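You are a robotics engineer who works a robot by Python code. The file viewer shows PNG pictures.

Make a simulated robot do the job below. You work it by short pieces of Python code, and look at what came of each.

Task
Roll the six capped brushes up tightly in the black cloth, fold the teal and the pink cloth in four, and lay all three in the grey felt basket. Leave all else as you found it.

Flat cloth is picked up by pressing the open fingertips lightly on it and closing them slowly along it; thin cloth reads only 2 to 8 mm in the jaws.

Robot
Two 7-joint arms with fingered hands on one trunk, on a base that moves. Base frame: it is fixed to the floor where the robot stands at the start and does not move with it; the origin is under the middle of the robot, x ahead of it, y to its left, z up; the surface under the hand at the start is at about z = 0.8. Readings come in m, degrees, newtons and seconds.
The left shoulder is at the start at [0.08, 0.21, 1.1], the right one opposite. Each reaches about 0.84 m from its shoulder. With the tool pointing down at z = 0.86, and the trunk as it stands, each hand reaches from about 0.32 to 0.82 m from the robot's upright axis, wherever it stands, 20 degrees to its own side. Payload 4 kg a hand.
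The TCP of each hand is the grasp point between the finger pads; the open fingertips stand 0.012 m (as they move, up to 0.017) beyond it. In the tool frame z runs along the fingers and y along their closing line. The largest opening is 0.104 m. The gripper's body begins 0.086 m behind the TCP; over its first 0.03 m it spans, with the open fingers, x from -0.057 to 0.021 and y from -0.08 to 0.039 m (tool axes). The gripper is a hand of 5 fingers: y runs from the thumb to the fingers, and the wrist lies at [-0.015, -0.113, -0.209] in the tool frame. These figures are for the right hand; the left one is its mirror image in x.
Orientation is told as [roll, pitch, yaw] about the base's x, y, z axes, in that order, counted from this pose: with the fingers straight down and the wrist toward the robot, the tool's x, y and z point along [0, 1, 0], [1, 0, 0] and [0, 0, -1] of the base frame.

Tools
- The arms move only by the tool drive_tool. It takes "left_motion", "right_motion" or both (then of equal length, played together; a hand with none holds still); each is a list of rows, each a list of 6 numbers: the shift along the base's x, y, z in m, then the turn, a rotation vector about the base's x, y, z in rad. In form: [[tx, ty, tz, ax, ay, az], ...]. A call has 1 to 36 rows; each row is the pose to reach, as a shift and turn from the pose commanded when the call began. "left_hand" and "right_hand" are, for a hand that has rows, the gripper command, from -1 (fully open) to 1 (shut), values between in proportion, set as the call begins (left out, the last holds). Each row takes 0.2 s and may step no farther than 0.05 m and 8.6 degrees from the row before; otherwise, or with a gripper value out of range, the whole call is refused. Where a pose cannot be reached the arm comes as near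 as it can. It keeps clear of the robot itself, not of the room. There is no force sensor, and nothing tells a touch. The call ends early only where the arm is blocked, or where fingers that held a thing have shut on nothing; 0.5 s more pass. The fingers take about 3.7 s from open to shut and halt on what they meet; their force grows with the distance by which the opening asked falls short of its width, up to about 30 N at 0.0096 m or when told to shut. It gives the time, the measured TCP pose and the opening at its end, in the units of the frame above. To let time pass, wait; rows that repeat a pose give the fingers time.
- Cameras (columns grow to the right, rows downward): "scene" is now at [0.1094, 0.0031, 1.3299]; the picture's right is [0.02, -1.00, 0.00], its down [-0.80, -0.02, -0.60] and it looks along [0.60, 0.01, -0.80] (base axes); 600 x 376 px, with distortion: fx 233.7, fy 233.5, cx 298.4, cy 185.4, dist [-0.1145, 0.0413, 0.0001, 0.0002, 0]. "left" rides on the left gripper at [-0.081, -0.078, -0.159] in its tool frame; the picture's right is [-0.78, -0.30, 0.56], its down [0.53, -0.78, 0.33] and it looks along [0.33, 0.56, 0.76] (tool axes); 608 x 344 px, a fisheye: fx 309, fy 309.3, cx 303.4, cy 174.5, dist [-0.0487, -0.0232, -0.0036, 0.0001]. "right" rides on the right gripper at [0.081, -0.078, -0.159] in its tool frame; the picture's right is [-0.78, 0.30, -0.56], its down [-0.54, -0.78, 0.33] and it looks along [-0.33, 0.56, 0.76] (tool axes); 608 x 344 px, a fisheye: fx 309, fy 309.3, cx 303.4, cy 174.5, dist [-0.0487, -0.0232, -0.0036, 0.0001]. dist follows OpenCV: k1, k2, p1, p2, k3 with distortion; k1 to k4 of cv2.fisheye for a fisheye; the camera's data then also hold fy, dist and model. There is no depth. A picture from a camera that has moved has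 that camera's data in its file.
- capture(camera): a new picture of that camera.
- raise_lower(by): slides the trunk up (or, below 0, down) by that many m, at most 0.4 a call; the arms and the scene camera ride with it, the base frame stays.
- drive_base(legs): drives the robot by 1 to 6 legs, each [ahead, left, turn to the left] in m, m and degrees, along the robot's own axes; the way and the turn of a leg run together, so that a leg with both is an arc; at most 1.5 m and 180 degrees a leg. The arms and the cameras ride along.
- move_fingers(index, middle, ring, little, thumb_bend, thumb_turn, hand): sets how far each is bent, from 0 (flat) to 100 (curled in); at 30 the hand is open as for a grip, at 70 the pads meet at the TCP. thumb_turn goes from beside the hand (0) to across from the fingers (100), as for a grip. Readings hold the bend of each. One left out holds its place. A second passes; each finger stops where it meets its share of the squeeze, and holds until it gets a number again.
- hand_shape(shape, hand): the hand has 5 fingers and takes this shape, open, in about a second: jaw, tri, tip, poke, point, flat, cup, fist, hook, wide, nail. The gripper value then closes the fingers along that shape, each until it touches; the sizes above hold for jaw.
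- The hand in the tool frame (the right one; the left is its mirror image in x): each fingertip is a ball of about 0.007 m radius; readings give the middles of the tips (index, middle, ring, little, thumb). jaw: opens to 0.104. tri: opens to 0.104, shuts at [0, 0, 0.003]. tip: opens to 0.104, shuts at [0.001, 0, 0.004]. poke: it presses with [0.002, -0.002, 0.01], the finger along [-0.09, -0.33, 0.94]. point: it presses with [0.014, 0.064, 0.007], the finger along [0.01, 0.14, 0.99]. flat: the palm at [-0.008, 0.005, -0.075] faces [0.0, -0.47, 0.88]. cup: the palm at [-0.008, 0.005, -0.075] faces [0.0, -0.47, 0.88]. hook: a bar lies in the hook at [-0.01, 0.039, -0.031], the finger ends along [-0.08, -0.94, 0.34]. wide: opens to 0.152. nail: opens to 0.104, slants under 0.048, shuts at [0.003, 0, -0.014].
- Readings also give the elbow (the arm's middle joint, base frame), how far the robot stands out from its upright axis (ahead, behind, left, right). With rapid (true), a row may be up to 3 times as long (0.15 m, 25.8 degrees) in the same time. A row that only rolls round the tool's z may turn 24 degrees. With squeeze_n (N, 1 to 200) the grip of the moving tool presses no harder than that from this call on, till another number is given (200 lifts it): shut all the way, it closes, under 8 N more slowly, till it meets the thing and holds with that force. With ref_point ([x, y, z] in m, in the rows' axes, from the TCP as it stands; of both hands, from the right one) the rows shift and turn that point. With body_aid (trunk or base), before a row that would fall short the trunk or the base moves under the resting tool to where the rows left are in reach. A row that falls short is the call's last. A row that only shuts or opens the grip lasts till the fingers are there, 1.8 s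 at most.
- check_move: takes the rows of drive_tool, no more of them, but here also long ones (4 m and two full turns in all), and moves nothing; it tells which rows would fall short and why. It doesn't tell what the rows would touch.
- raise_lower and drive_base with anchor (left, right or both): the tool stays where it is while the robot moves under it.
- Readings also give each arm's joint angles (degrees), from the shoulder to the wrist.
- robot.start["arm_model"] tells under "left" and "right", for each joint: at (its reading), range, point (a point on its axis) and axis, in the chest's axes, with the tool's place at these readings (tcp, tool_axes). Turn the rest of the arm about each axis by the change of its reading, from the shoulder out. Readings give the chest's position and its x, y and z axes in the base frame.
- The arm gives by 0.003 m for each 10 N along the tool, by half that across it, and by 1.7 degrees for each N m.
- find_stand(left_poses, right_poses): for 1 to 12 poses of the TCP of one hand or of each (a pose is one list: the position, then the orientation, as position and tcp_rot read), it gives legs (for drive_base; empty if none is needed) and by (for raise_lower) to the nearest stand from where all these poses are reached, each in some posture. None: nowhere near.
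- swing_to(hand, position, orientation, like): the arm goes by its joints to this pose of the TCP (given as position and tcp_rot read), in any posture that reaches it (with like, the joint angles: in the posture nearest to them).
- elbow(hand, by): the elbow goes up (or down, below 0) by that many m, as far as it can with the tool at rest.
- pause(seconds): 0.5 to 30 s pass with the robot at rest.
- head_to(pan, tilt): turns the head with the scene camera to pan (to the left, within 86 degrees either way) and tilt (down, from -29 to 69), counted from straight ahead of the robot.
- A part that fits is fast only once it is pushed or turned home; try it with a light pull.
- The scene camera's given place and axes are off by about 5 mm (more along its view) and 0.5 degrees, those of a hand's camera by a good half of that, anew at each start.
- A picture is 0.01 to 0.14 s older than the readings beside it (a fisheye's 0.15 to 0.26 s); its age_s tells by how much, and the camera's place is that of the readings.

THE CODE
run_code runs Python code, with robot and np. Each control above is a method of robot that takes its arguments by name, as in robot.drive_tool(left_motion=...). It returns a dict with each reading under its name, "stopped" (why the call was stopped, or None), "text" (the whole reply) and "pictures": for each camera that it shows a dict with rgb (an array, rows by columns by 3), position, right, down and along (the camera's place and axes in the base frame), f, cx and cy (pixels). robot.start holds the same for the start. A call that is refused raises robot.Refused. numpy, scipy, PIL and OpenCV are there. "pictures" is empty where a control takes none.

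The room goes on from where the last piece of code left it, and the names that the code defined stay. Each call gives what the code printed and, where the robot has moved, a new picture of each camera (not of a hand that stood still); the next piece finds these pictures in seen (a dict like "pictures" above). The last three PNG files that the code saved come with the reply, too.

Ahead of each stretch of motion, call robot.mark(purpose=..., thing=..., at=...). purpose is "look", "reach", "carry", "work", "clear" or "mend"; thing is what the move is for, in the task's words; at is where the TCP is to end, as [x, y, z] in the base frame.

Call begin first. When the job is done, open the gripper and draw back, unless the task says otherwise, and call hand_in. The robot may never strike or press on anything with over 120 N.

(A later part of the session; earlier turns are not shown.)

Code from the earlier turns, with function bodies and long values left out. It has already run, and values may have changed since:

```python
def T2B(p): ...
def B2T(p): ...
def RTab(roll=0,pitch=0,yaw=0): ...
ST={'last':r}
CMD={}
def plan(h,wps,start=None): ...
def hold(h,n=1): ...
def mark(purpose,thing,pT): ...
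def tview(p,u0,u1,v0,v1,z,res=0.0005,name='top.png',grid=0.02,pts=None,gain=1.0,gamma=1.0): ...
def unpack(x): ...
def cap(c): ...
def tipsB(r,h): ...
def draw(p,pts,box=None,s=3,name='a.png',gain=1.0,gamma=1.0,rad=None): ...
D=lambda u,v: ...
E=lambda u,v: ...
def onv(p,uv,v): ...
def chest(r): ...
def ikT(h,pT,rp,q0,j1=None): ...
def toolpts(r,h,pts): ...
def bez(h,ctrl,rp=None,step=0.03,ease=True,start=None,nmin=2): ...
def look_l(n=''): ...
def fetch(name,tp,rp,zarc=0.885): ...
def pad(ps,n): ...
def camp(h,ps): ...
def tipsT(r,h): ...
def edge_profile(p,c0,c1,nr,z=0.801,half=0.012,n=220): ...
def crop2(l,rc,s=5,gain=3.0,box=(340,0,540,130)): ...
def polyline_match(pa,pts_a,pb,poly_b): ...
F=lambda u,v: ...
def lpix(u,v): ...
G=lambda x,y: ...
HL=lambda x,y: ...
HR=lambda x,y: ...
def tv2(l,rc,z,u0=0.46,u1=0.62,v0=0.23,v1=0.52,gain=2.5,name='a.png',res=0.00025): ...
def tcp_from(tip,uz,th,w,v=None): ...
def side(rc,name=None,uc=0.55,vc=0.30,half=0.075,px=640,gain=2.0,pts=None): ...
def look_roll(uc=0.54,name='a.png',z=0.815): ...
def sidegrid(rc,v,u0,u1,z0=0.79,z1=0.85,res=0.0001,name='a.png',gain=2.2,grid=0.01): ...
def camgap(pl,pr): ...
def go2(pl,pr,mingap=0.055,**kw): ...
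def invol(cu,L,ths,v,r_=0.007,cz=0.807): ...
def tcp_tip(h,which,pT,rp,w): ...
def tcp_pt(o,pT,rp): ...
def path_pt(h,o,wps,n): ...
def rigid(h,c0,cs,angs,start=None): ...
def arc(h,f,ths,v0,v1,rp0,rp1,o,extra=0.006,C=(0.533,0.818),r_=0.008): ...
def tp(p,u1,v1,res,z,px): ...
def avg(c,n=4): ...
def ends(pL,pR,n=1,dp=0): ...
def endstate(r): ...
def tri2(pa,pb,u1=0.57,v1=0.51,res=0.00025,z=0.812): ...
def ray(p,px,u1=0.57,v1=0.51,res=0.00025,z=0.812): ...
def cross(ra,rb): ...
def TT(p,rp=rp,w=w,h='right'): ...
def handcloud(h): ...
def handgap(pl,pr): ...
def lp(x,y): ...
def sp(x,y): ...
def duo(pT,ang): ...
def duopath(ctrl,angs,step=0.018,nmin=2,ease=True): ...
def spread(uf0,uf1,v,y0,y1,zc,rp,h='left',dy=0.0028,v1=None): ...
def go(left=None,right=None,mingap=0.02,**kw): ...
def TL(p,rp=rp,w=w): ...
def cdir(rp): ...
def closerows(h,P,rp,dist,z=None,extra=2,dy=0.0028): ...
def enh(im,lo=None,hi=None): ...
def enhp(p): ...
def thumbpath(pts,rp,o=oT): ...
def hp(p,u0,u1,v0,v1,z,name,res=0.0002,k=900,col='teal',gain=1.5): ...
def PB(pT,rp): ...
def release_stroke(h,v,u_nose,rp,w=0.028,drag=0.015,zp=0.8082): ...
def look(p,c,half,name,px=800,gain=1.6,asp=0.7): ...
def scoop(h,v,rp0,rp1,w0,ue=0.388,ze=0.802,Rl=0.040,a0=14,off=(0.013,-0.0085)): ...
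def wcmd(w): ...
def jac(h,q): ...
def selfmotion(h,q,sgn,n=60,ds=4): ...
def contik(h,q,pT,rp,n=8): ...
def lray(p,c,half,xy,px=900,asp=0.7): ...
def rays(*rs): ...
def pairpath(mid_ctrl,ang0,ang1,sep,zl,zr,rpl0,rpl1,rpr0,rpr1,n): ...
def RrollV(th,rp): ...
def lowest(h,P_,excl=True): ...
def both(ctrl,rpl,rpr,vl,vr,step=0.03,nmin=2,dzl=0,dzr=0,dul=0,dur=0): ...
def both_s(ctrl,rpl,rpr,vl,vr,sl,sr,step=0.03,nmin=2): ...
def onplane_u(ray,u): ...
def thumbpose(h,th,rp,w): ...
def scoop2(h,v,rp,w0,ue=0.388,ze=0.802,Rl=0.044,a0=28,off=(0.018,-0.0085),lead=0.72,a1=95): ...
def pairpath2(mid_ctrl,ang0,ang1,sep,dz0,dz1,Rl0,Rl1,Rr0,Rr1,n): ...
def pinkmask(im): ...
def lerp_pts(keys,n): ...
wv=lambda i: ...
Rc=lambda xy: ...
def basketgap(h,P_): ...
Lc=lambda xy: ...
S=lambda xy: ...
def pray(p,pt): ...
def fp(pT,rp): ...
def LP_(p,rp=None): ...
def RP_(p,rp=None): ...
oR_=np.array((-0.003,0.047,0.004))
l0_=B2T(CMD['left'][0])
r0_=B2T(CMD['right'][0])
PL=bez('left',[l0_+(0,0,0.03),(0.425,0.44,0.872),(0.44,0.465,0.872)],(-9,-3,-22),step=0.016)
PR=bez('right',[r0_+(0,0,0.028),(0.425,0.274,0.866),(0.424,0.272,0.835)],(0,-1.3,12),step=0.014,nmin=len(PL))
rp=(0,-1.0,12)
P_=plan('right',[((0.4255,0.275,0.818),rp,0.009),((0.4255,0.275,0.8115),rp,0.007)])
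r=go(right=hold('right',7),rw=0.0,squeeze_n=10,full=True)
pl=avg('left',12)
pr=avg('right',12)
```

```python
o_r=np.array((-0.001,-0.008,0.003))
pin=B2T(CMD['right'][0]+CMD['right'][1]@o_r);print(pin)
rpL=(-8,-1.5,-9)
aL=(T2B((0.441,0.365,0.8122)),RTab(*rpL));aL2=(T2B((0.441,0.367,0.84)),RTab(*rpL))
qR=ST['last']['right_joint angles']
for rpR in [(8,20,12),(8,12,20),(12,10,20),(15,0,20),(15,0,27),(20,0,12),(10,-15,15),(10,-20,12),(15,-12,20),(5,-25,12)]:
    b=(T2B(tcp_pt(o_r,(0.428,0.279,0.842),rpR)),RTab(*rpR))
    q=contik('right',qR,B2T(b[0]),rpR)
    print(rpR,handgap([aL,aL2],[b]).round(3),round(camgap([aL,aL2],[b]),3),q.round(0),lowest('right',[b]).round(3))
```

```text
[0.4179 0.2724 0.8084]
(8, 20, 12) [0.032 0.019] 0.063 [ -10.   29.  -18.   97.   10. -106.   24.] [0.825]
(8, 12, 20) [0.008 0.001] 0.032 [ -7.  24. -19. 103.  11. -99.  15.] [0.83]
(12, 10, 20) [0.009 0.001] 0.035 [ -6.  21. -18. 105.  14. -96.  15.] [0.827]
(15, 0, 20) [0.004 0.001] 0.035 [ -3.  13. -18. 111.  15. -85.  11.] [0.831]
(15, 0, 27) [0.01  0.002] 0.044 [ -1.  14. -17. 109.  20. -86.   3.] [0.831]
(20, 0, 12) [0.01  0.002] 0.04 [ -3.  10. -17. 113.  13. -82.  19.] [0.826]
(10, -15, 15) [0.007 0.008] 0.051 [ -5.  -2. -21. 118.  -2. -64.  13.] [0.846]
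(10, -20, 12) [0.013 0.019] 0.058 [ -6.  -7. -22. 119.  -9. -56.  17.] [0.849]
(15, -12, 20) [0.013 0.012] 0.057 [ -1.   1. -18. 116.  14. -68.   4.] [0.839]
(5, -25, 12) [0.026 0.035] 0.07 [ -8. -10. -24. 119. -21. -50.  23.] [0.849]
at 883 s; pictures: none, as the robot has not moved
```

```python
rpR=(3,-28,10)
mark('reach','black cloth roll',tcp_pt(o_r,(0.432,0.279,0.838),rpR))
PR=[]
for s in np.linspace(0,1,9)[1:]:
    e=0.5*s+0.5*(3*s*s-2*s**3);a=max(0,(s-0.2)/0.8)
    rp=tuple(np.array((0,-1,12))+(np.array(rpR)-np.array((0,-1,12)))*a)
    PR.append((T2B(tcp_pt(o_r,pin+(np.array((0.432,0.279,0.838))-pin)*np.array((a,e,e)),rp)),RTab(*rp)))
print(lowest('right',PR).round(3),handgap([aL,aL2],PR[-1:]).round(3))
c=go(right=PR,check=True)
r=go(right=PR,rw=0.0,squeeze_n=18,full=True);print(tipsT(r,'right').round(4))
pl=avg('left',12);pr=avg('right',12);ps=avg('scene',8)
tview(pl,0.36,0.50,0.23,0.48,0.815,res=0.00025,name='a.png',gain=2.8,gamma=0.85)
look(pr,(0.43,0.36,0.815),0.11,'b.png',px=1000,gain=3.0)
print(B2T(pr['position']))
```

```text
[0.815 0.819 0.826 0.832 0.839 0.843 0.843 0.842] [0.02  0.035]
8 rows every row is in reach
right fingertips at the last pose, as now bent (base frame): [[0.471, 0.232, 0.842], [0.469, 0.214, 0.84], [0.47, 0.197, 0.843], [0.467, 0.181, 0.854], [0.454, 0.224, 0.835]]
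t 885.1 stopped: None
  right T [0.4363 0.2808 0.8444] rpy [  2.8 -27.9  10.3] w 0.0 err mm [-1.1 -0.  -0. ] q [-10.1, -11.4, -25.3, 117.3, -32.1, -46.8, 31.3] elb [0.01 0.06 0.87]
    tips [[0.0056, 0.003, 0.0036], [-0.0106, -0.0032, 0.0022], [-0.0284, -0.0016, -0.0004], [-0.0428, 0.0008, -0.0129], [-0.0004, -0.0126, 0.0024]] [70.0, 73.0, 72.0, 72.0, 63.0, 100.0]
[[0.4394 0.2872 0.8429]
 [0.4367 0.2702 0.8405]
 [0.4405 0.2527 0.8428]
 [0.4398 0.2373 0.8543]
 [0.4265 0.2787 0.8364]]
[0.2828 0.3297 0.9479]
at 885 s; pictures: scene, right, a.png, b.png
```

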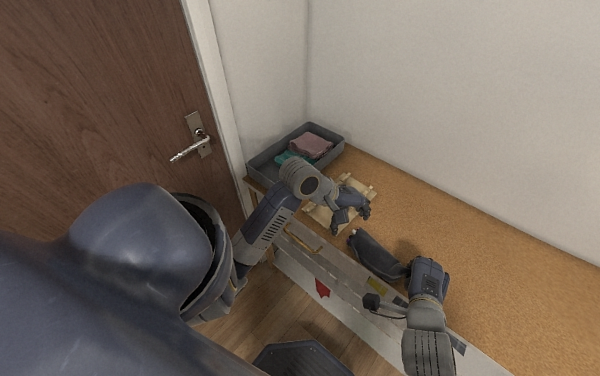

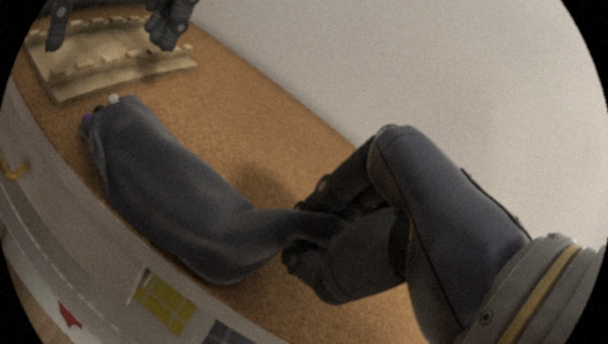

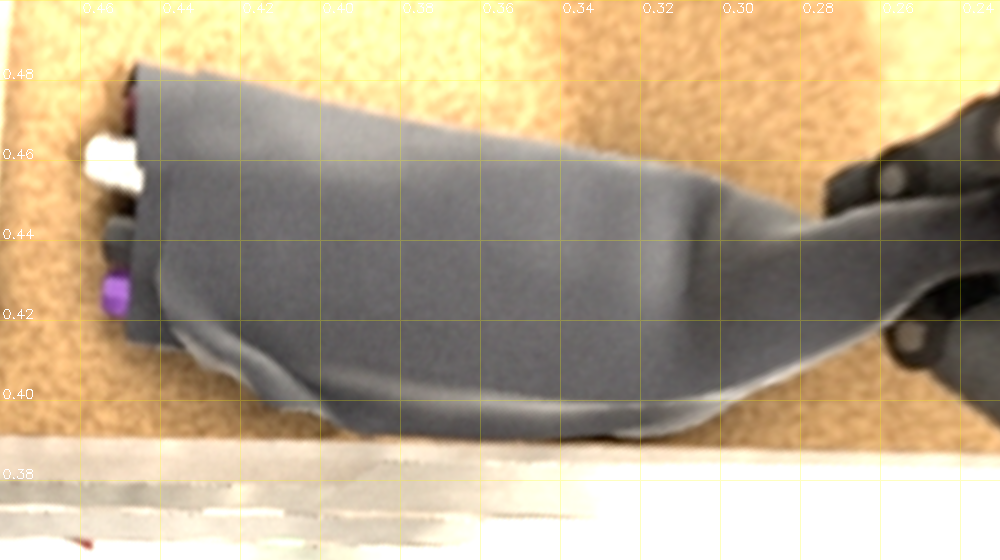

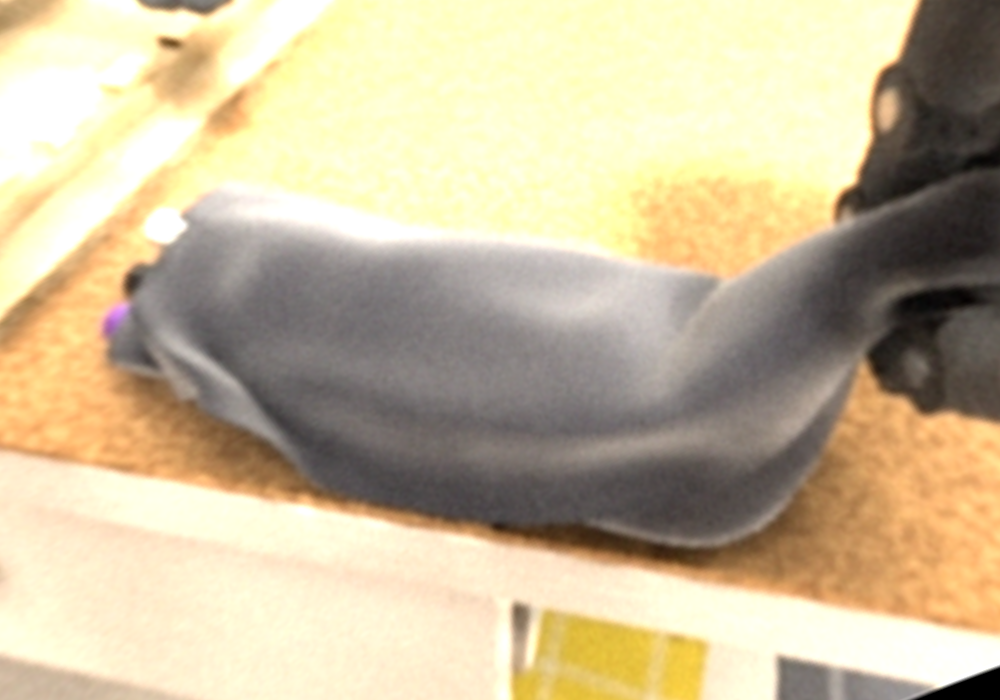

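```python
pl=avg('left',16);pr=avg('right',16)
print(B2T(pl['position']),B2T(pr['position']),B2T(ps['position']))
tview(pl,0.36,0.50,0.23,0.48,0.815,res=0.00025,name='a.png',gain=2.4,gamma=0.85)
tview(pr,0.36,0.52,0.23,0.48,0.815,res=0.00025,name='b.png',gain=2.2,gamma=0.85)
tview(ps,0.36,0.50,0.23,0.48,0.815,res=0.00025,name='c.png',gain=2.0,gamma=0.85)
```

```text
[0.3402 0.4462 1.0339] [0.2828 0.3297 0.9479] [0.1023 0.3508 1.3998]
at 885 s; pictures: a.png, b.png, c.png
```

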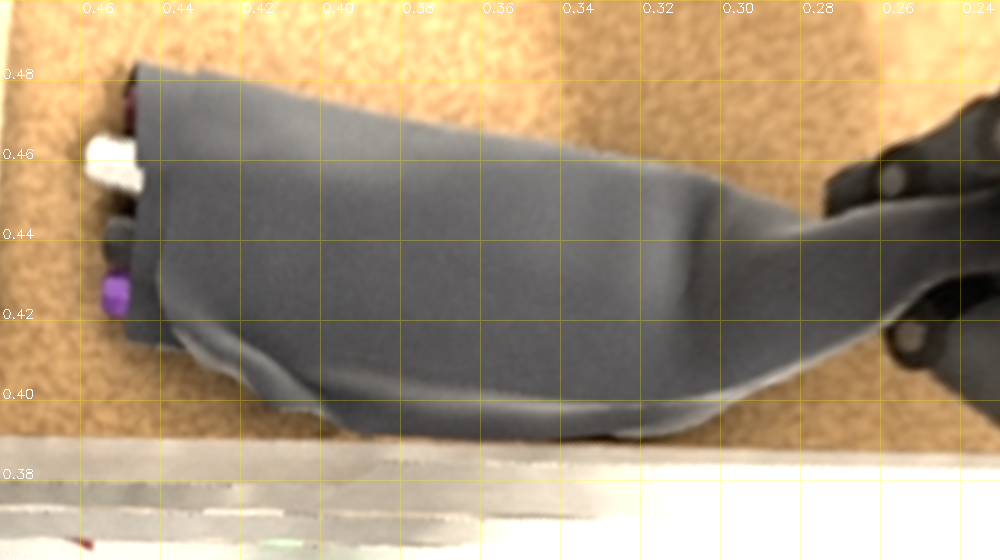

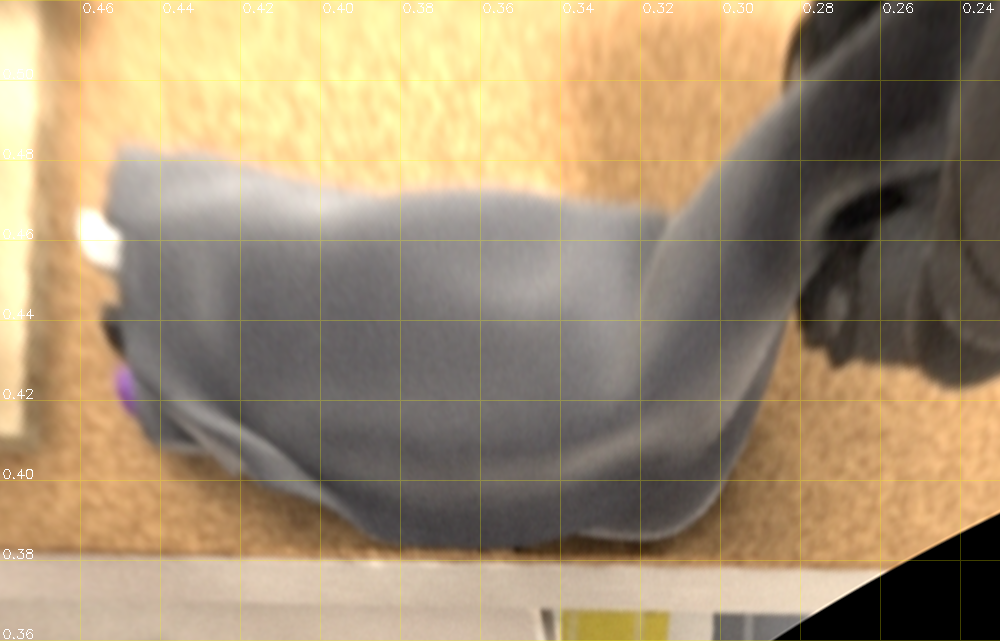

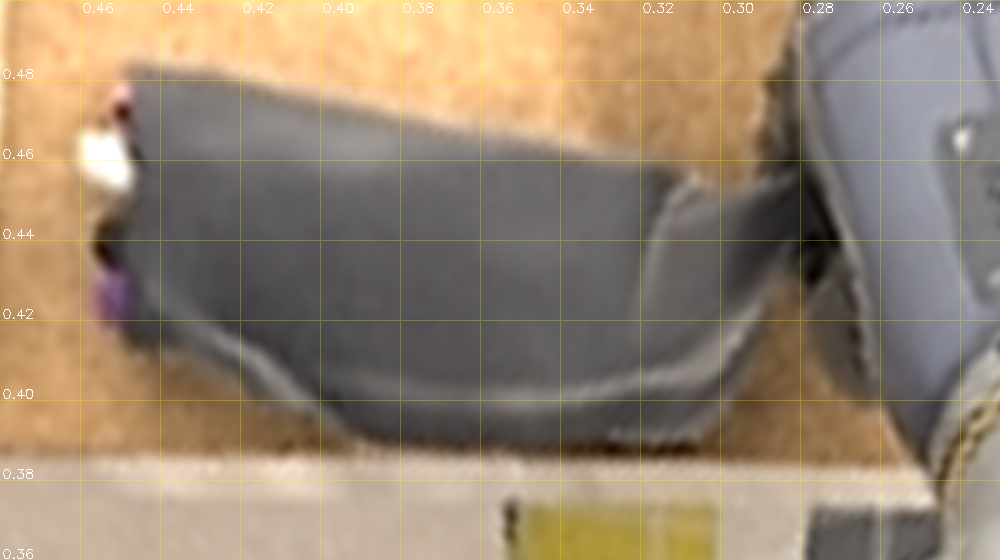

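```python
rpL=(-8,-1.3,-9)
mark('reach','black cloth roll',(0.4315,0.371,0.8122))
PL=bez('left',[(0.434,0.41,0.868),(0.4315,0.372,0.855),(0.4315,0.371,0.819)],rpL,step=0.02)
PL+=plan('left',[((0.4315,0.371,0.8124),rpL,0.007)],start=PL[-1])
print(handgap(PL,[CMD['right']]).round(3),camgap(PL,[CMD['right']]))
c=go(left=PL,check=True)
r=go(left=PL,full=True);print(tipsT(r,'left').round(4))
pl=avg('left',12);pr=avg('right',12)
look(pl,(0.43,0.37,0.815),0.1,'a.png',px=1000,gain=3.0)
look(pr,(0.43,0.37,0.815),0.1,'b.png',px=1000,gain=2.6)
```

```text
[0.104 0.091 0.076 0.062 0.048 0.037 0.029 0.025 0.022] 0.06603083910541889
9 rows every row is in reach
left fingertips at the last pose, as now bent (base frame): [[0.518, 0.295, 0.811], [0.523, 0.312, 0.808], [0.528, 0.328, 0.81], [0.533, 0.344, 0.823], [0.427, 0.328, 0.808]]
t 887.4 stopped: None
  left T [0.4306 0.3711 0.8126] rpy [-8.1 -1.3 -9.1] w 0.0796 err mm [-0.9  0.1  0.2] q [48.1, 6.4, -69.4, 115.0, 4.0, -78.1, 16.7] elb [0.08 0.54 0.86]
    tips [[-0.0062, 0.0486, 0.0035], [0.0111, 0.0485, 0.0041], [0.028, 0.0485, -0.0006], [0.0419, 0.049, -0.015], [-0.0003, -0.0482, 0.0027]] [39.0, 39.0, 39.0, 39.0, 40.0, 99.0]
[[0.4776 0.3568 0.8111]
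 [0.4803 0.3737 0.8081]
 [0.483  0.3908 0.8103]
 [0.4857 0.4064 0.8227]
 [0.383  0.378  0.8089]]
at 887 s; pictures: scene, left, a.png, b.png
```

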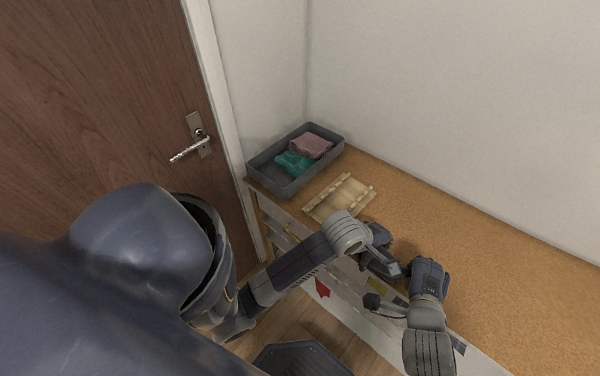

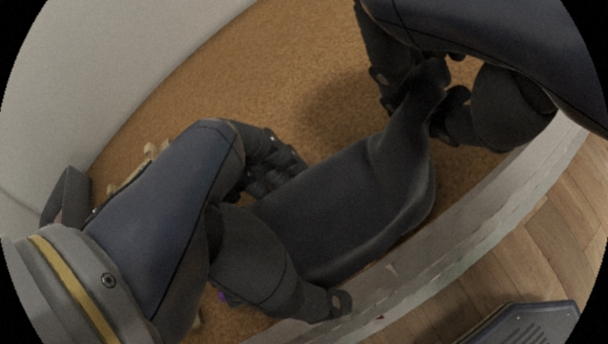

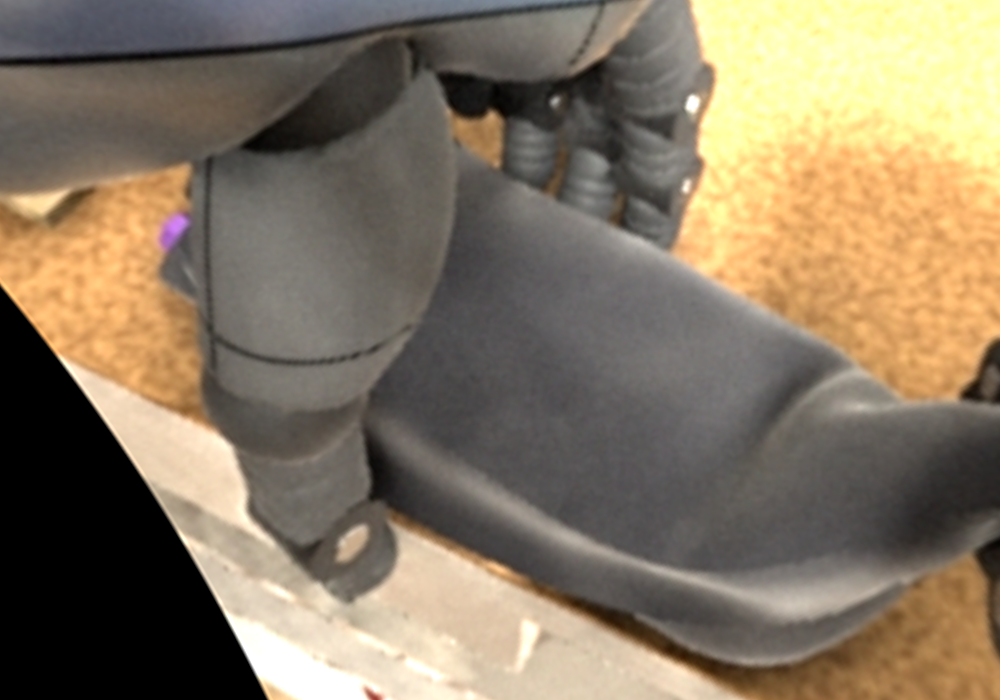

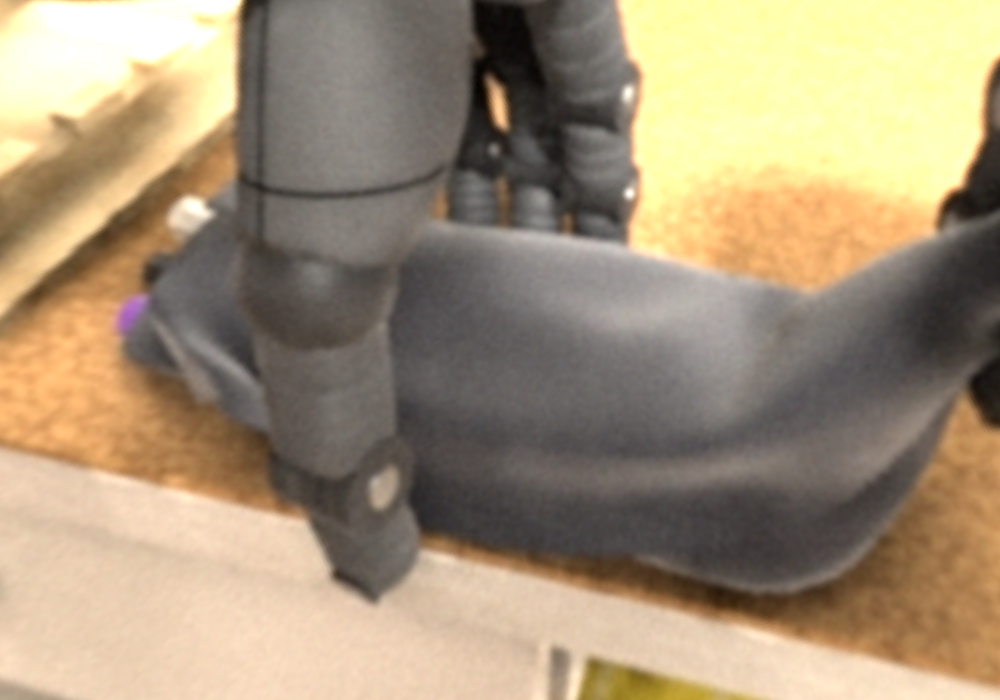

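```python
r0_=B2T(CMD['right'][0])
PR=[(T2B(r0_+np.array((0,-0.001,0.007))*s),CMD['right'][1]) for s in(0.35,0.7,1,1,1,1,1,1,1)]
print(handgap(hold('left',9),PR).min())
r=go(left=hold('left',9),right=PR,lw=0.02,squeeze_n=14,full=True,mingap=0.015);print(tipsT(r,'left').round(4))
pl=avg('left',12);pr=avg('right',12)
look(pl,(0.43,0.37,0.82),0.1,'a.png',px=1000,gain=3.0)
look(pr,(0.43,0.37,0.82),0.1,'b.png',px=1000,gain=2.6)
```

```text
0.019190958556352035
t 889.7 stopped: None
  left T [0.4313 0.3708 0.8136] rpy [-8.1 -1.4 -9.1] w 0.0202 err mm [-0.2 -0.2  1.2] q [47.8, 6.9, -69.3, 115.0, 4.3, -78.2, 17.1] elb [0.09 0.54 0.86]
    tips [[-0.0066, 0.0168, 0.0045], [0.011, 0.0158, 0.0037], [0.0278, 0.0132, 0.0], [0.0433, 0.0112, -0.0122], [-0.0008, -0.0205, 0.0032]] [63.0, 64.0, 66.0, 68.0, 60.0, 100.0]
  right T [0.4373 0.2789 0.8517] rpy [  2.8 -27.8  10.3] w 0.0 err mm [-0.1 -0.9  0.3] q [-10.1, -10.7, -25.2, 118.4, -30.9, -48.3, 30.2] elb [0.02 0.06 0.87]
    tips [[0.0017, 0.0029, 0.0042], [-0.0103, -0.0033, 0.0024], [-0.0284, -0.0016, -0.0004], [-0.0428, 0.0008, -0.0129], [-0.0009, -0.012, 0.0016]] [70.0, 73.0, 72.0, 72.0, 64.0, 100.0]
[[0.4468 0.3611 0.8105]
 [0.4486 0.3786 0.8088]
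 [0.4487 0.3959 0.81  ]
 [0.4492 0.4131 0.8198]
 [0.4109 0.3729 0.81  ]]
at 892 s; pictures: scene, right, left, a.png, b.png
```

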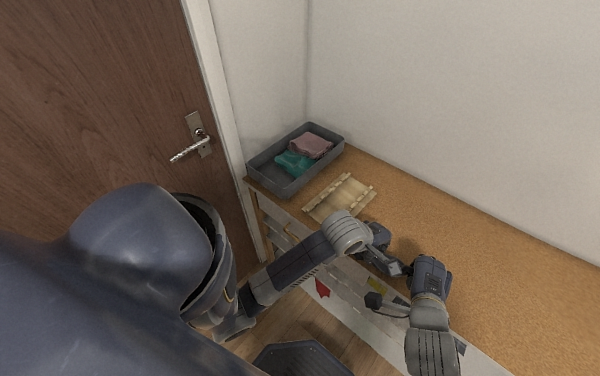

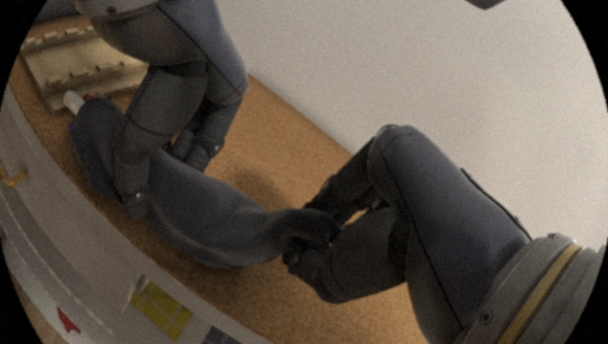

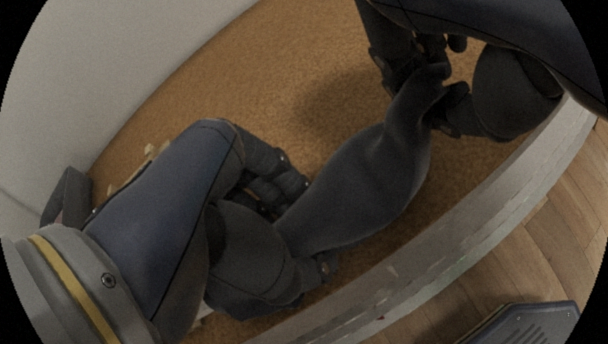

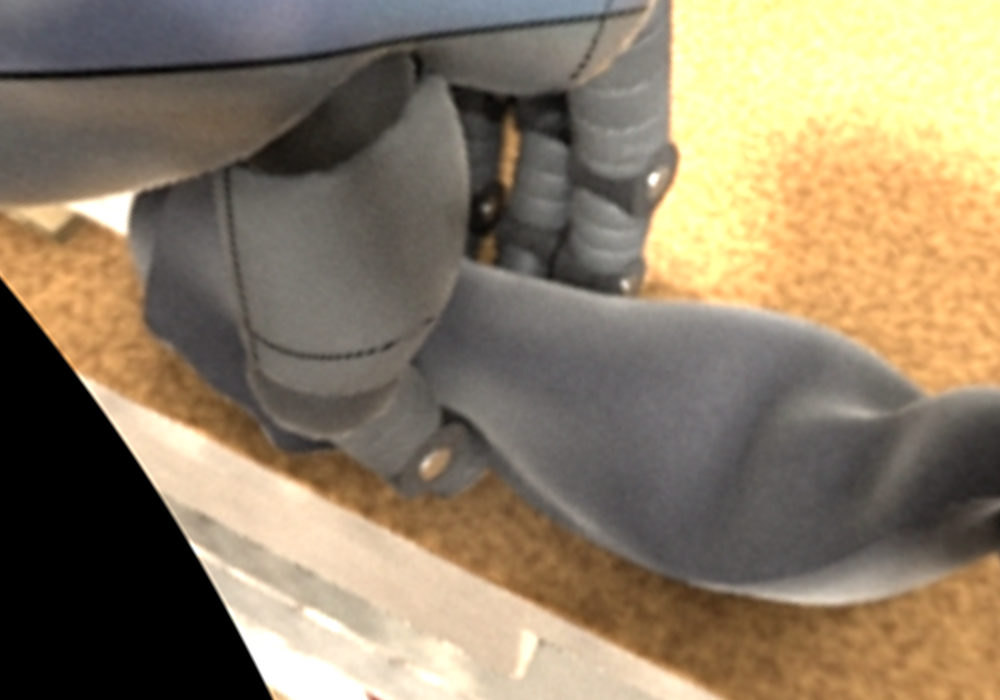

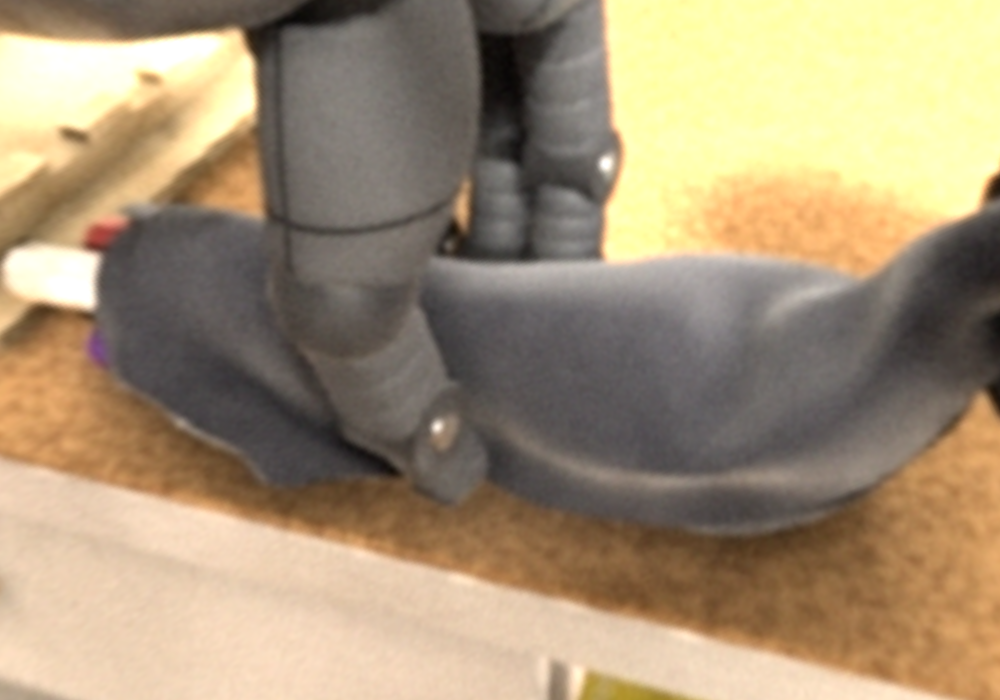

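```python
l0_=B2T(CMD['left'][0]);r0_=B2T(CMD['right'][0]);print(l0_,r0_)
oC=np.array((0.008,0,-0.012))   # bundle centre in the left tool frame
cen=B2T(CMD['left'][0]+CMD['left'][1]@oC);print(cen)
qL=ST['last']['left_joint angles']
for roll,dz,dzr in [(0,0.018,0),(8,0.03,-0.003),(15,0.04,-0.005),(22,0.05,-0.005),(28,0.06,-0.003)]:
    for pit,yaw in [(-1.3,-9),(6,-9)]:
        rp=(roll,pit,yaw);a=(T2B(tcp_pt(oC,cen+np.array((0.003,-0.002,dz)),rp)),RTab(*rp));b=(T2B(r0_+(0,0,dzr)),CMD['right'][1])
        print(rp,handgap([a],[b]).round(3),round(camgap([a],[b]),3),contik('left',qL,B2T(a[0]),rp).round(0))
ps=avg('scene',10);tview(ps,0.36,0.50,0.30,0.52,0.82,res=0.00025,name='c.png',gain=2.0,gamma=0.85)
tview(pr,0.36,0.52,0.30,0.52,0.82,res=0.00025,name='b.png',gain=2.0,gamma=0.85)
```

```text
[0.4315 0.371  0.8124] [0.4374 0.2798 0.8514]
[0.4328 0.3805 0.8232]
(0, -1.3, -9) [0.005] 0.07 [ 38.  17. -70. 115.  -0. -86.  27.]
(0, 6, -9) [0.008] 0.091 [ 31.  26. -66. 111.   9. -93.  31.]
(8, -1.3, -9) [0.002] 0.077 [ 30.  23. -70. 114.  -5. -93.  31.]
(8, 6, -9) [0.002] 0.095 [  25.   31.  -66.  110.    5. -100.   33.]
(15, -1.3, -9) [0.002] 0.084 [  23.   28.  -71.  113.   -8. -100.   33.]
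(15, 6, -9) [0.003] 0.099 [  20.   34.  -67.  109.    2. -106.   34.]
(22, -1.3, -9) [0.001] 0.091 [  18.   32.  -71.  111.  -11. -106.   33.]
(22, 6, -9) [0.001] 0.103 [  15.   38.  -68.  107.   -0. -111.   33.]
(28, -1.3, -9) [0.001] 0.097 [  14.   36.  -72.  109.  -13. -111.   33.]
(28, 6, -9) [0.001] 0.107 [  11.   41.  -69.  106.   -2. -115.   33.]
at 893 s; pictures: c.png, b.png
```

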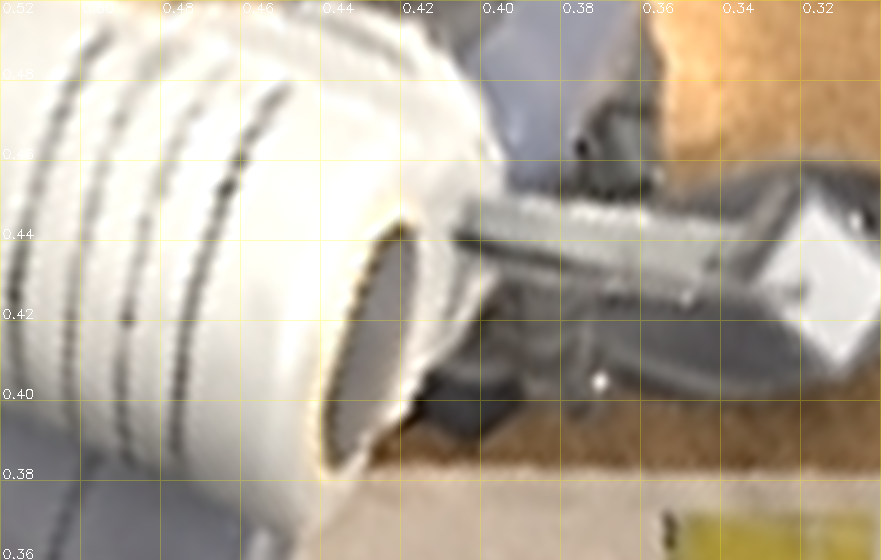

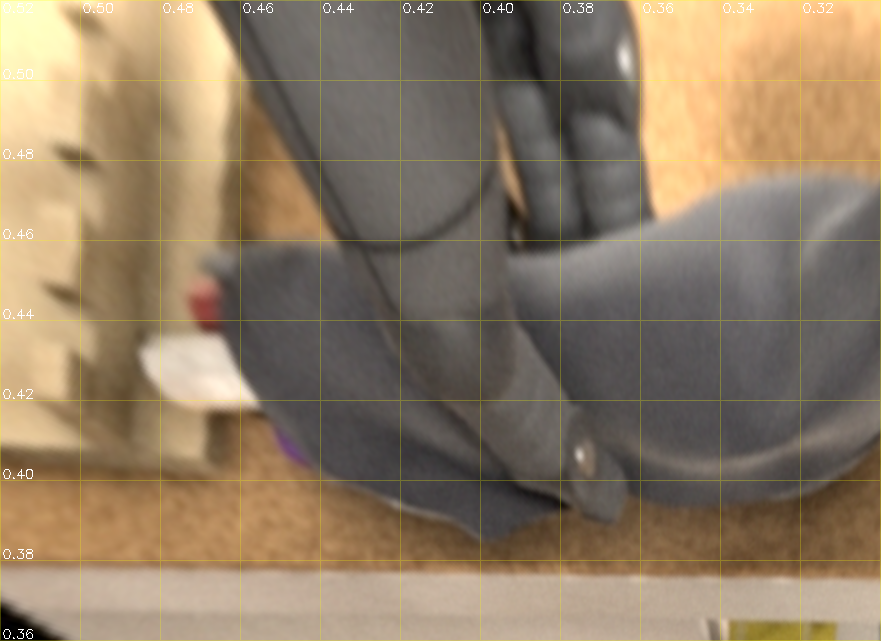

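```python
r=go(left=hold('left',5),lw=0.0,squeeze_n=14,full=True,mingap=0.015);print(tipsT(r,'left').round(4))
pl=avg('left',12);pr=avg('right',12)
look(pl,(0.43,0.37,0.82),0.1,'a.png',px=1000,gain=3.0)
look(pr,(0.43,0.385,0.82),0.11,'b.png',px=1000,gain=2.6)
```

```text
t 894.6 stopped: None
  left T [0.4313 0.3711 0.8144] rpy [-8.2 -1.4 -9.1] w 0.0154 err mm [-0.2  0.1  2. ] q [47.8, 7.0, -69.3, 115.0, 4.3, -78.2, 17.3] elb [0.09 0.54 0.86]
    tips [[-0.0066, 0.017, 0.0048], [0.0114, 0.0138, 0.0052], [0.0264, 0.013, -0.0003], [0.0431, 0.0085, -0.0117], [-0.0008, -0.0205, 0.0032]] [62.0, 64.0, 66.0, 70.0, 61.0, 100.0]
[[0.4471 0.3612 0.811 ]
 [0.4468 0.3793 0.808 ]
 [0.4484 0.3948 0.8113]
 [0.4466 0.4135 0.82  ]
 [0.411  0.3731 0.8108]]
at 895 s; pictures: scene, left, a.png, b.png
```

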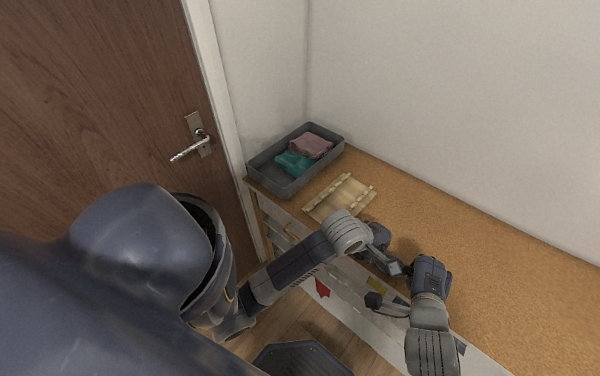

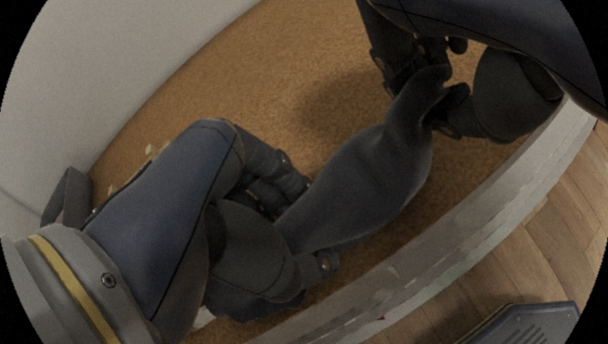

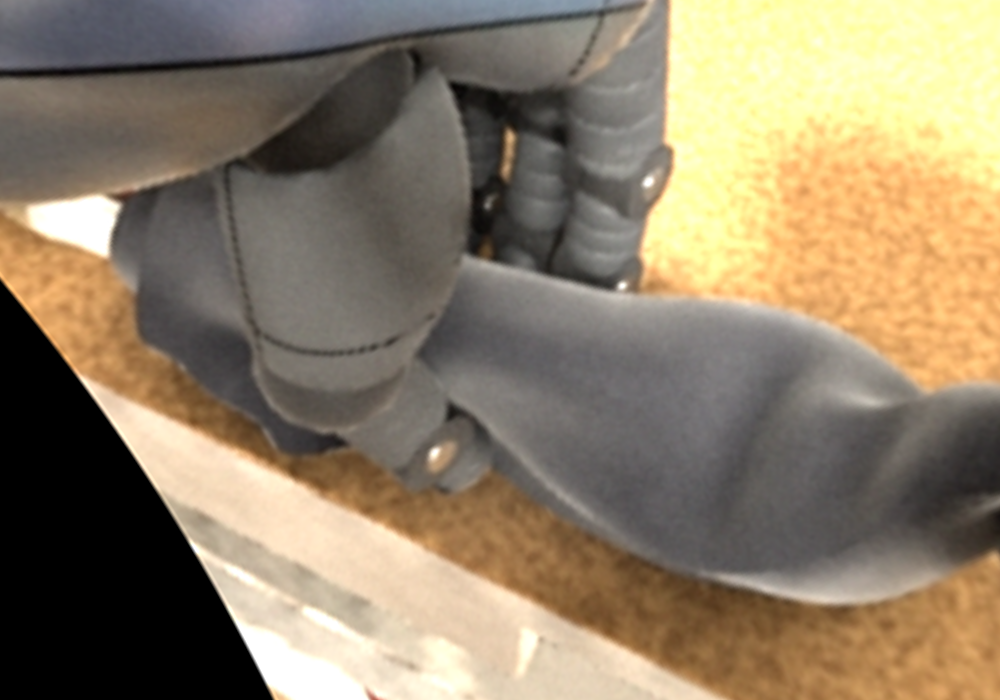

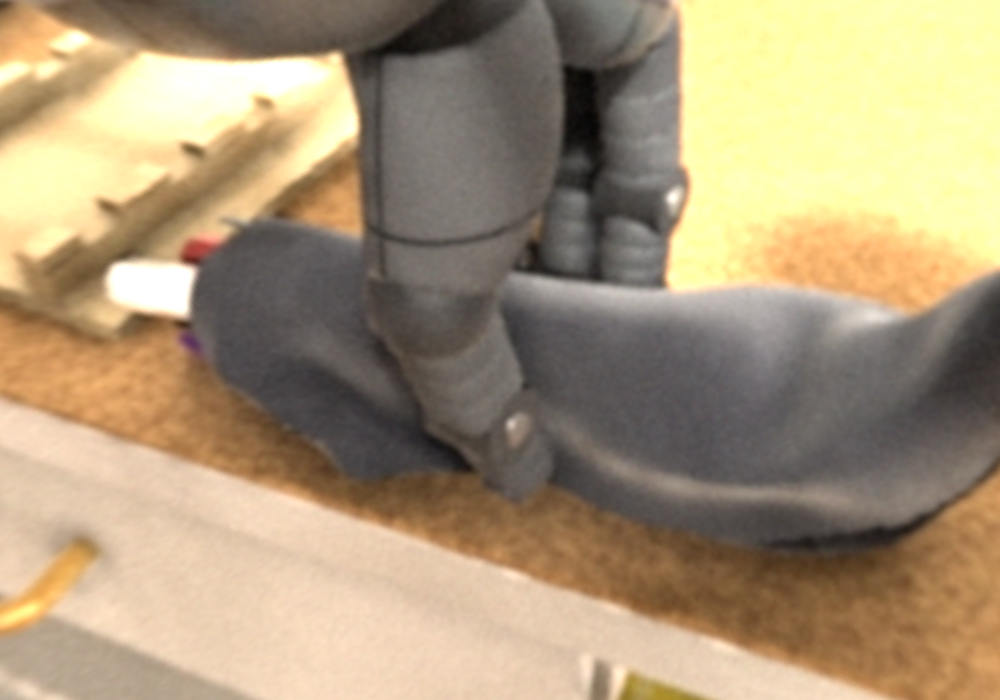

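```python
mark('clear','black cloth roll',(0.47,0.13,0.90))
r0_=B2T(CMD['right'][0])
PR=[(T2B(r0_+np.array((-0.001,-0.001,-0.0025))*k),CMD['right'][1]) for k in(1,2,3,4,4)]
PR+=bez('right',[(0.433,0.235,0.845),(0.44,0.18,0.87),(0.47,0.13,0.90)],(10,-26,22),step=0.028,start=PR[-1])
print(handgap([CMD['left']],PR).round(3),lowest('right',PR).round(3))
r=go(right=PR,rw=0.04,mingap=0.015)
print(tipsT(r,'left').round(4))
pl=avg('left',12);pr=avg('right',12)
look(pl,(0.43,0.35,0.82),0.12,'a.png',px=1000,gain=3.0)
look(pr,(0.43,0.35,0.82),0.10,'b.png',px=1000,gain=2.6)
```

```text
[0.021 0.023 0.025 0.027 0.027 0.029 0.038 0.053 0.076 0.103 0.128 0.148 0.162] [0.846 0.844 0.841 0.839 0.839 0.841 0.845 0.853 0.863 0.874 0.885 0.894 0.9  ]
t 898.6 stopped: None
  right T [0.47   0.1294 0.8999] rpy [ 10.1 -25.8  21.7] w 0.0385 err mm [ 0.  -0.6 -0.1] q [-1.3, 2.6, 20.9, 119.3, 44.2, -75.4, -32.4] elb [0.08 0.09 0.86]
[[0.4473 0.3615 0.811 ]
 [0.4469 0.3793 0.8082]
 [0.4472 0.3976 0.8108]
 [0.4467 0.4135 0.8203]
 [0.4103 0.3716 0.8108]]
at 899 s; pictures: scene, right, a.png, b.png
```

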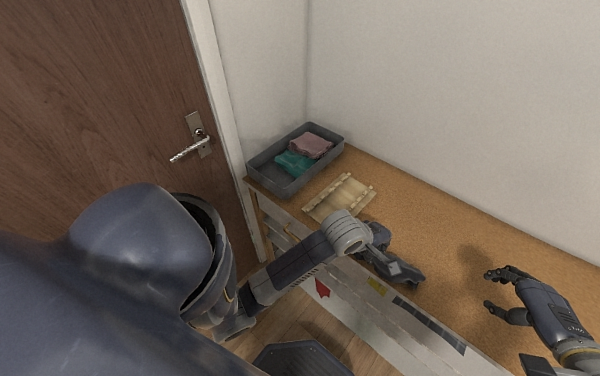

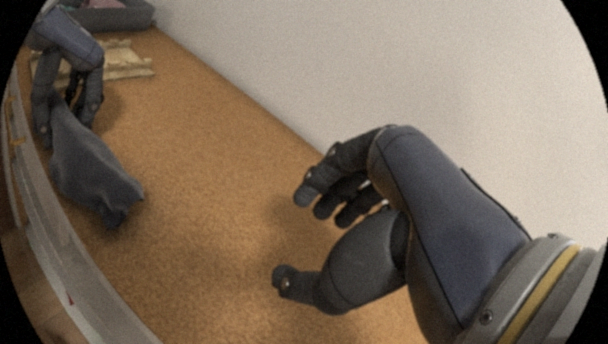

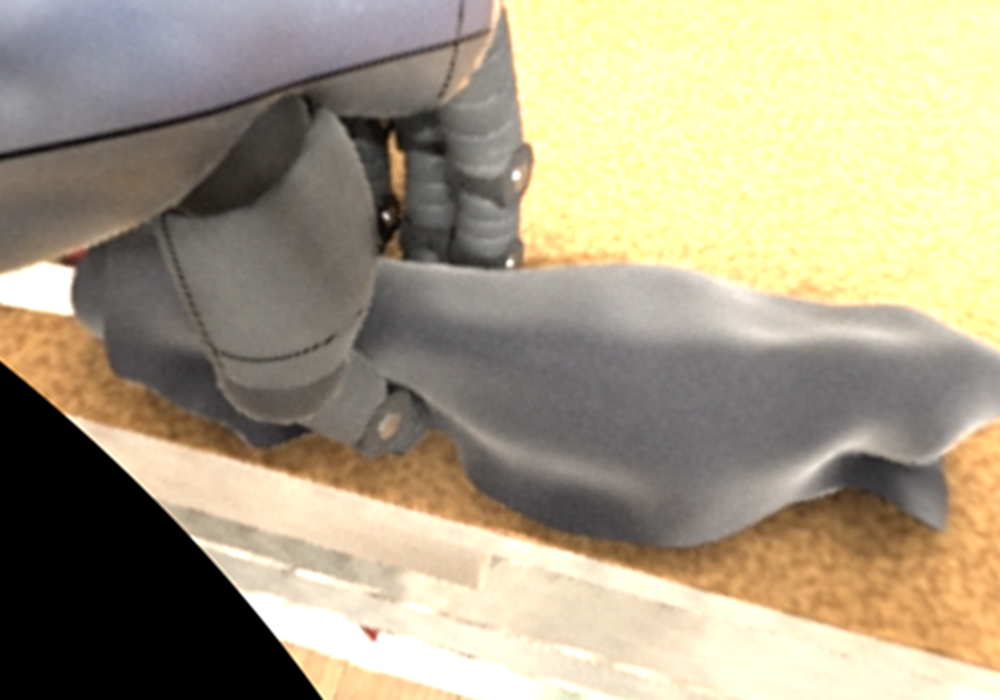

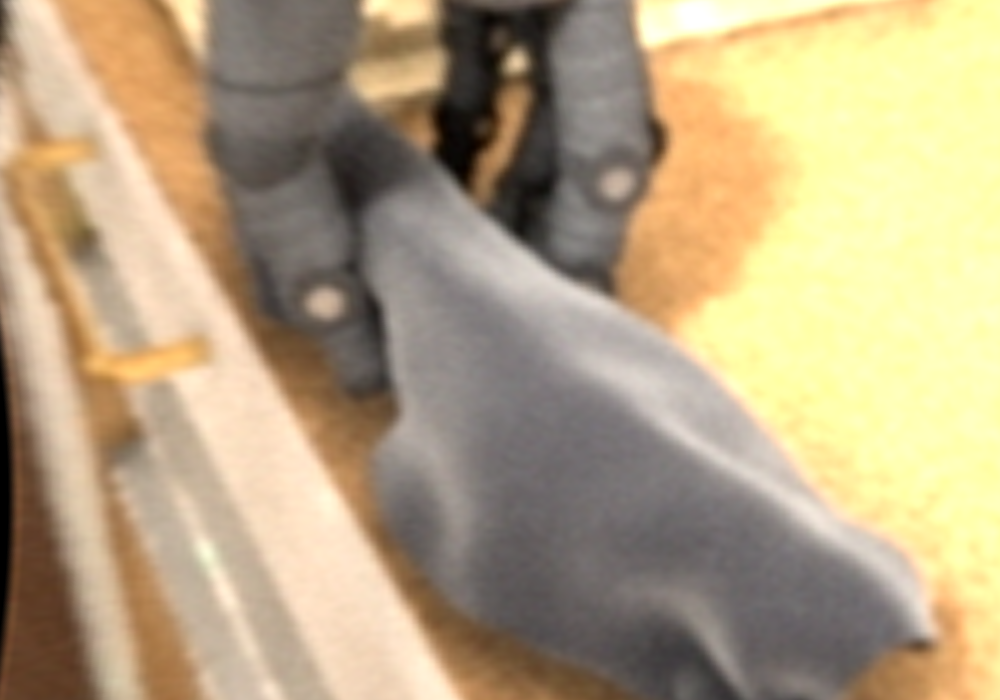

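```python
mark('carry','black cloth roll',(0.46,0.375,0.86))
PL=bez('left',[(0.434,0.371,0.835),(0.455,0.373,0.858)],(-1,-3,-7),step=0.010)
r=go(left=PL,lw=0.0,squeeze_n=16,full=True);print(tipsT(r,'left').round(4))
pl=avg('left',12);pr=avg('right',12);ps=avg('scene',8)
look(pl,(0.455,0.36,0.86),0.13,'a.png',px=1000,gain=3.0)
look(pr,(0.455,0.35,0.85),0.10,'b.png',px=1000,gain=2.6)
look(ps,(0.455,0.37,0.86),0.14,'c.png',px=1000,gain=2.0)
```

```text
t 900.5 stopped: None
  left T [0.4552 0.373  0.8575] rpy [-1.  -3.3 -7.1] w 0.0083 err mm [ 0.2  0.  -0.5] q [32.6, 23.8, -65.3, 115.3, 3.2, -88.6, 31.5] elb [0.17 0.58 0.88]
    tips [[-0.0058, 0.0098, 0.0044], [0.0104, 0.0081, 0.004], [0.0279, 0.0097, -0.001], [0.0423, 0.0063, -0.0122], [-0.0022, -0.0125, 0.0024]] [67.0, 70.0, 69.0, 71.0, 64.0, 100.0]
[[0.4644 0.366  0.8538]
 [0.4647 0.3822 0.8538]
 [0.4682 0.3995 0.8586]
 [0.466  0.4145 0.8693]
 [0.4427 0.3723 0.8544]]
at 903 s; pictures: scene, left, a.png, b.png, c.png
```

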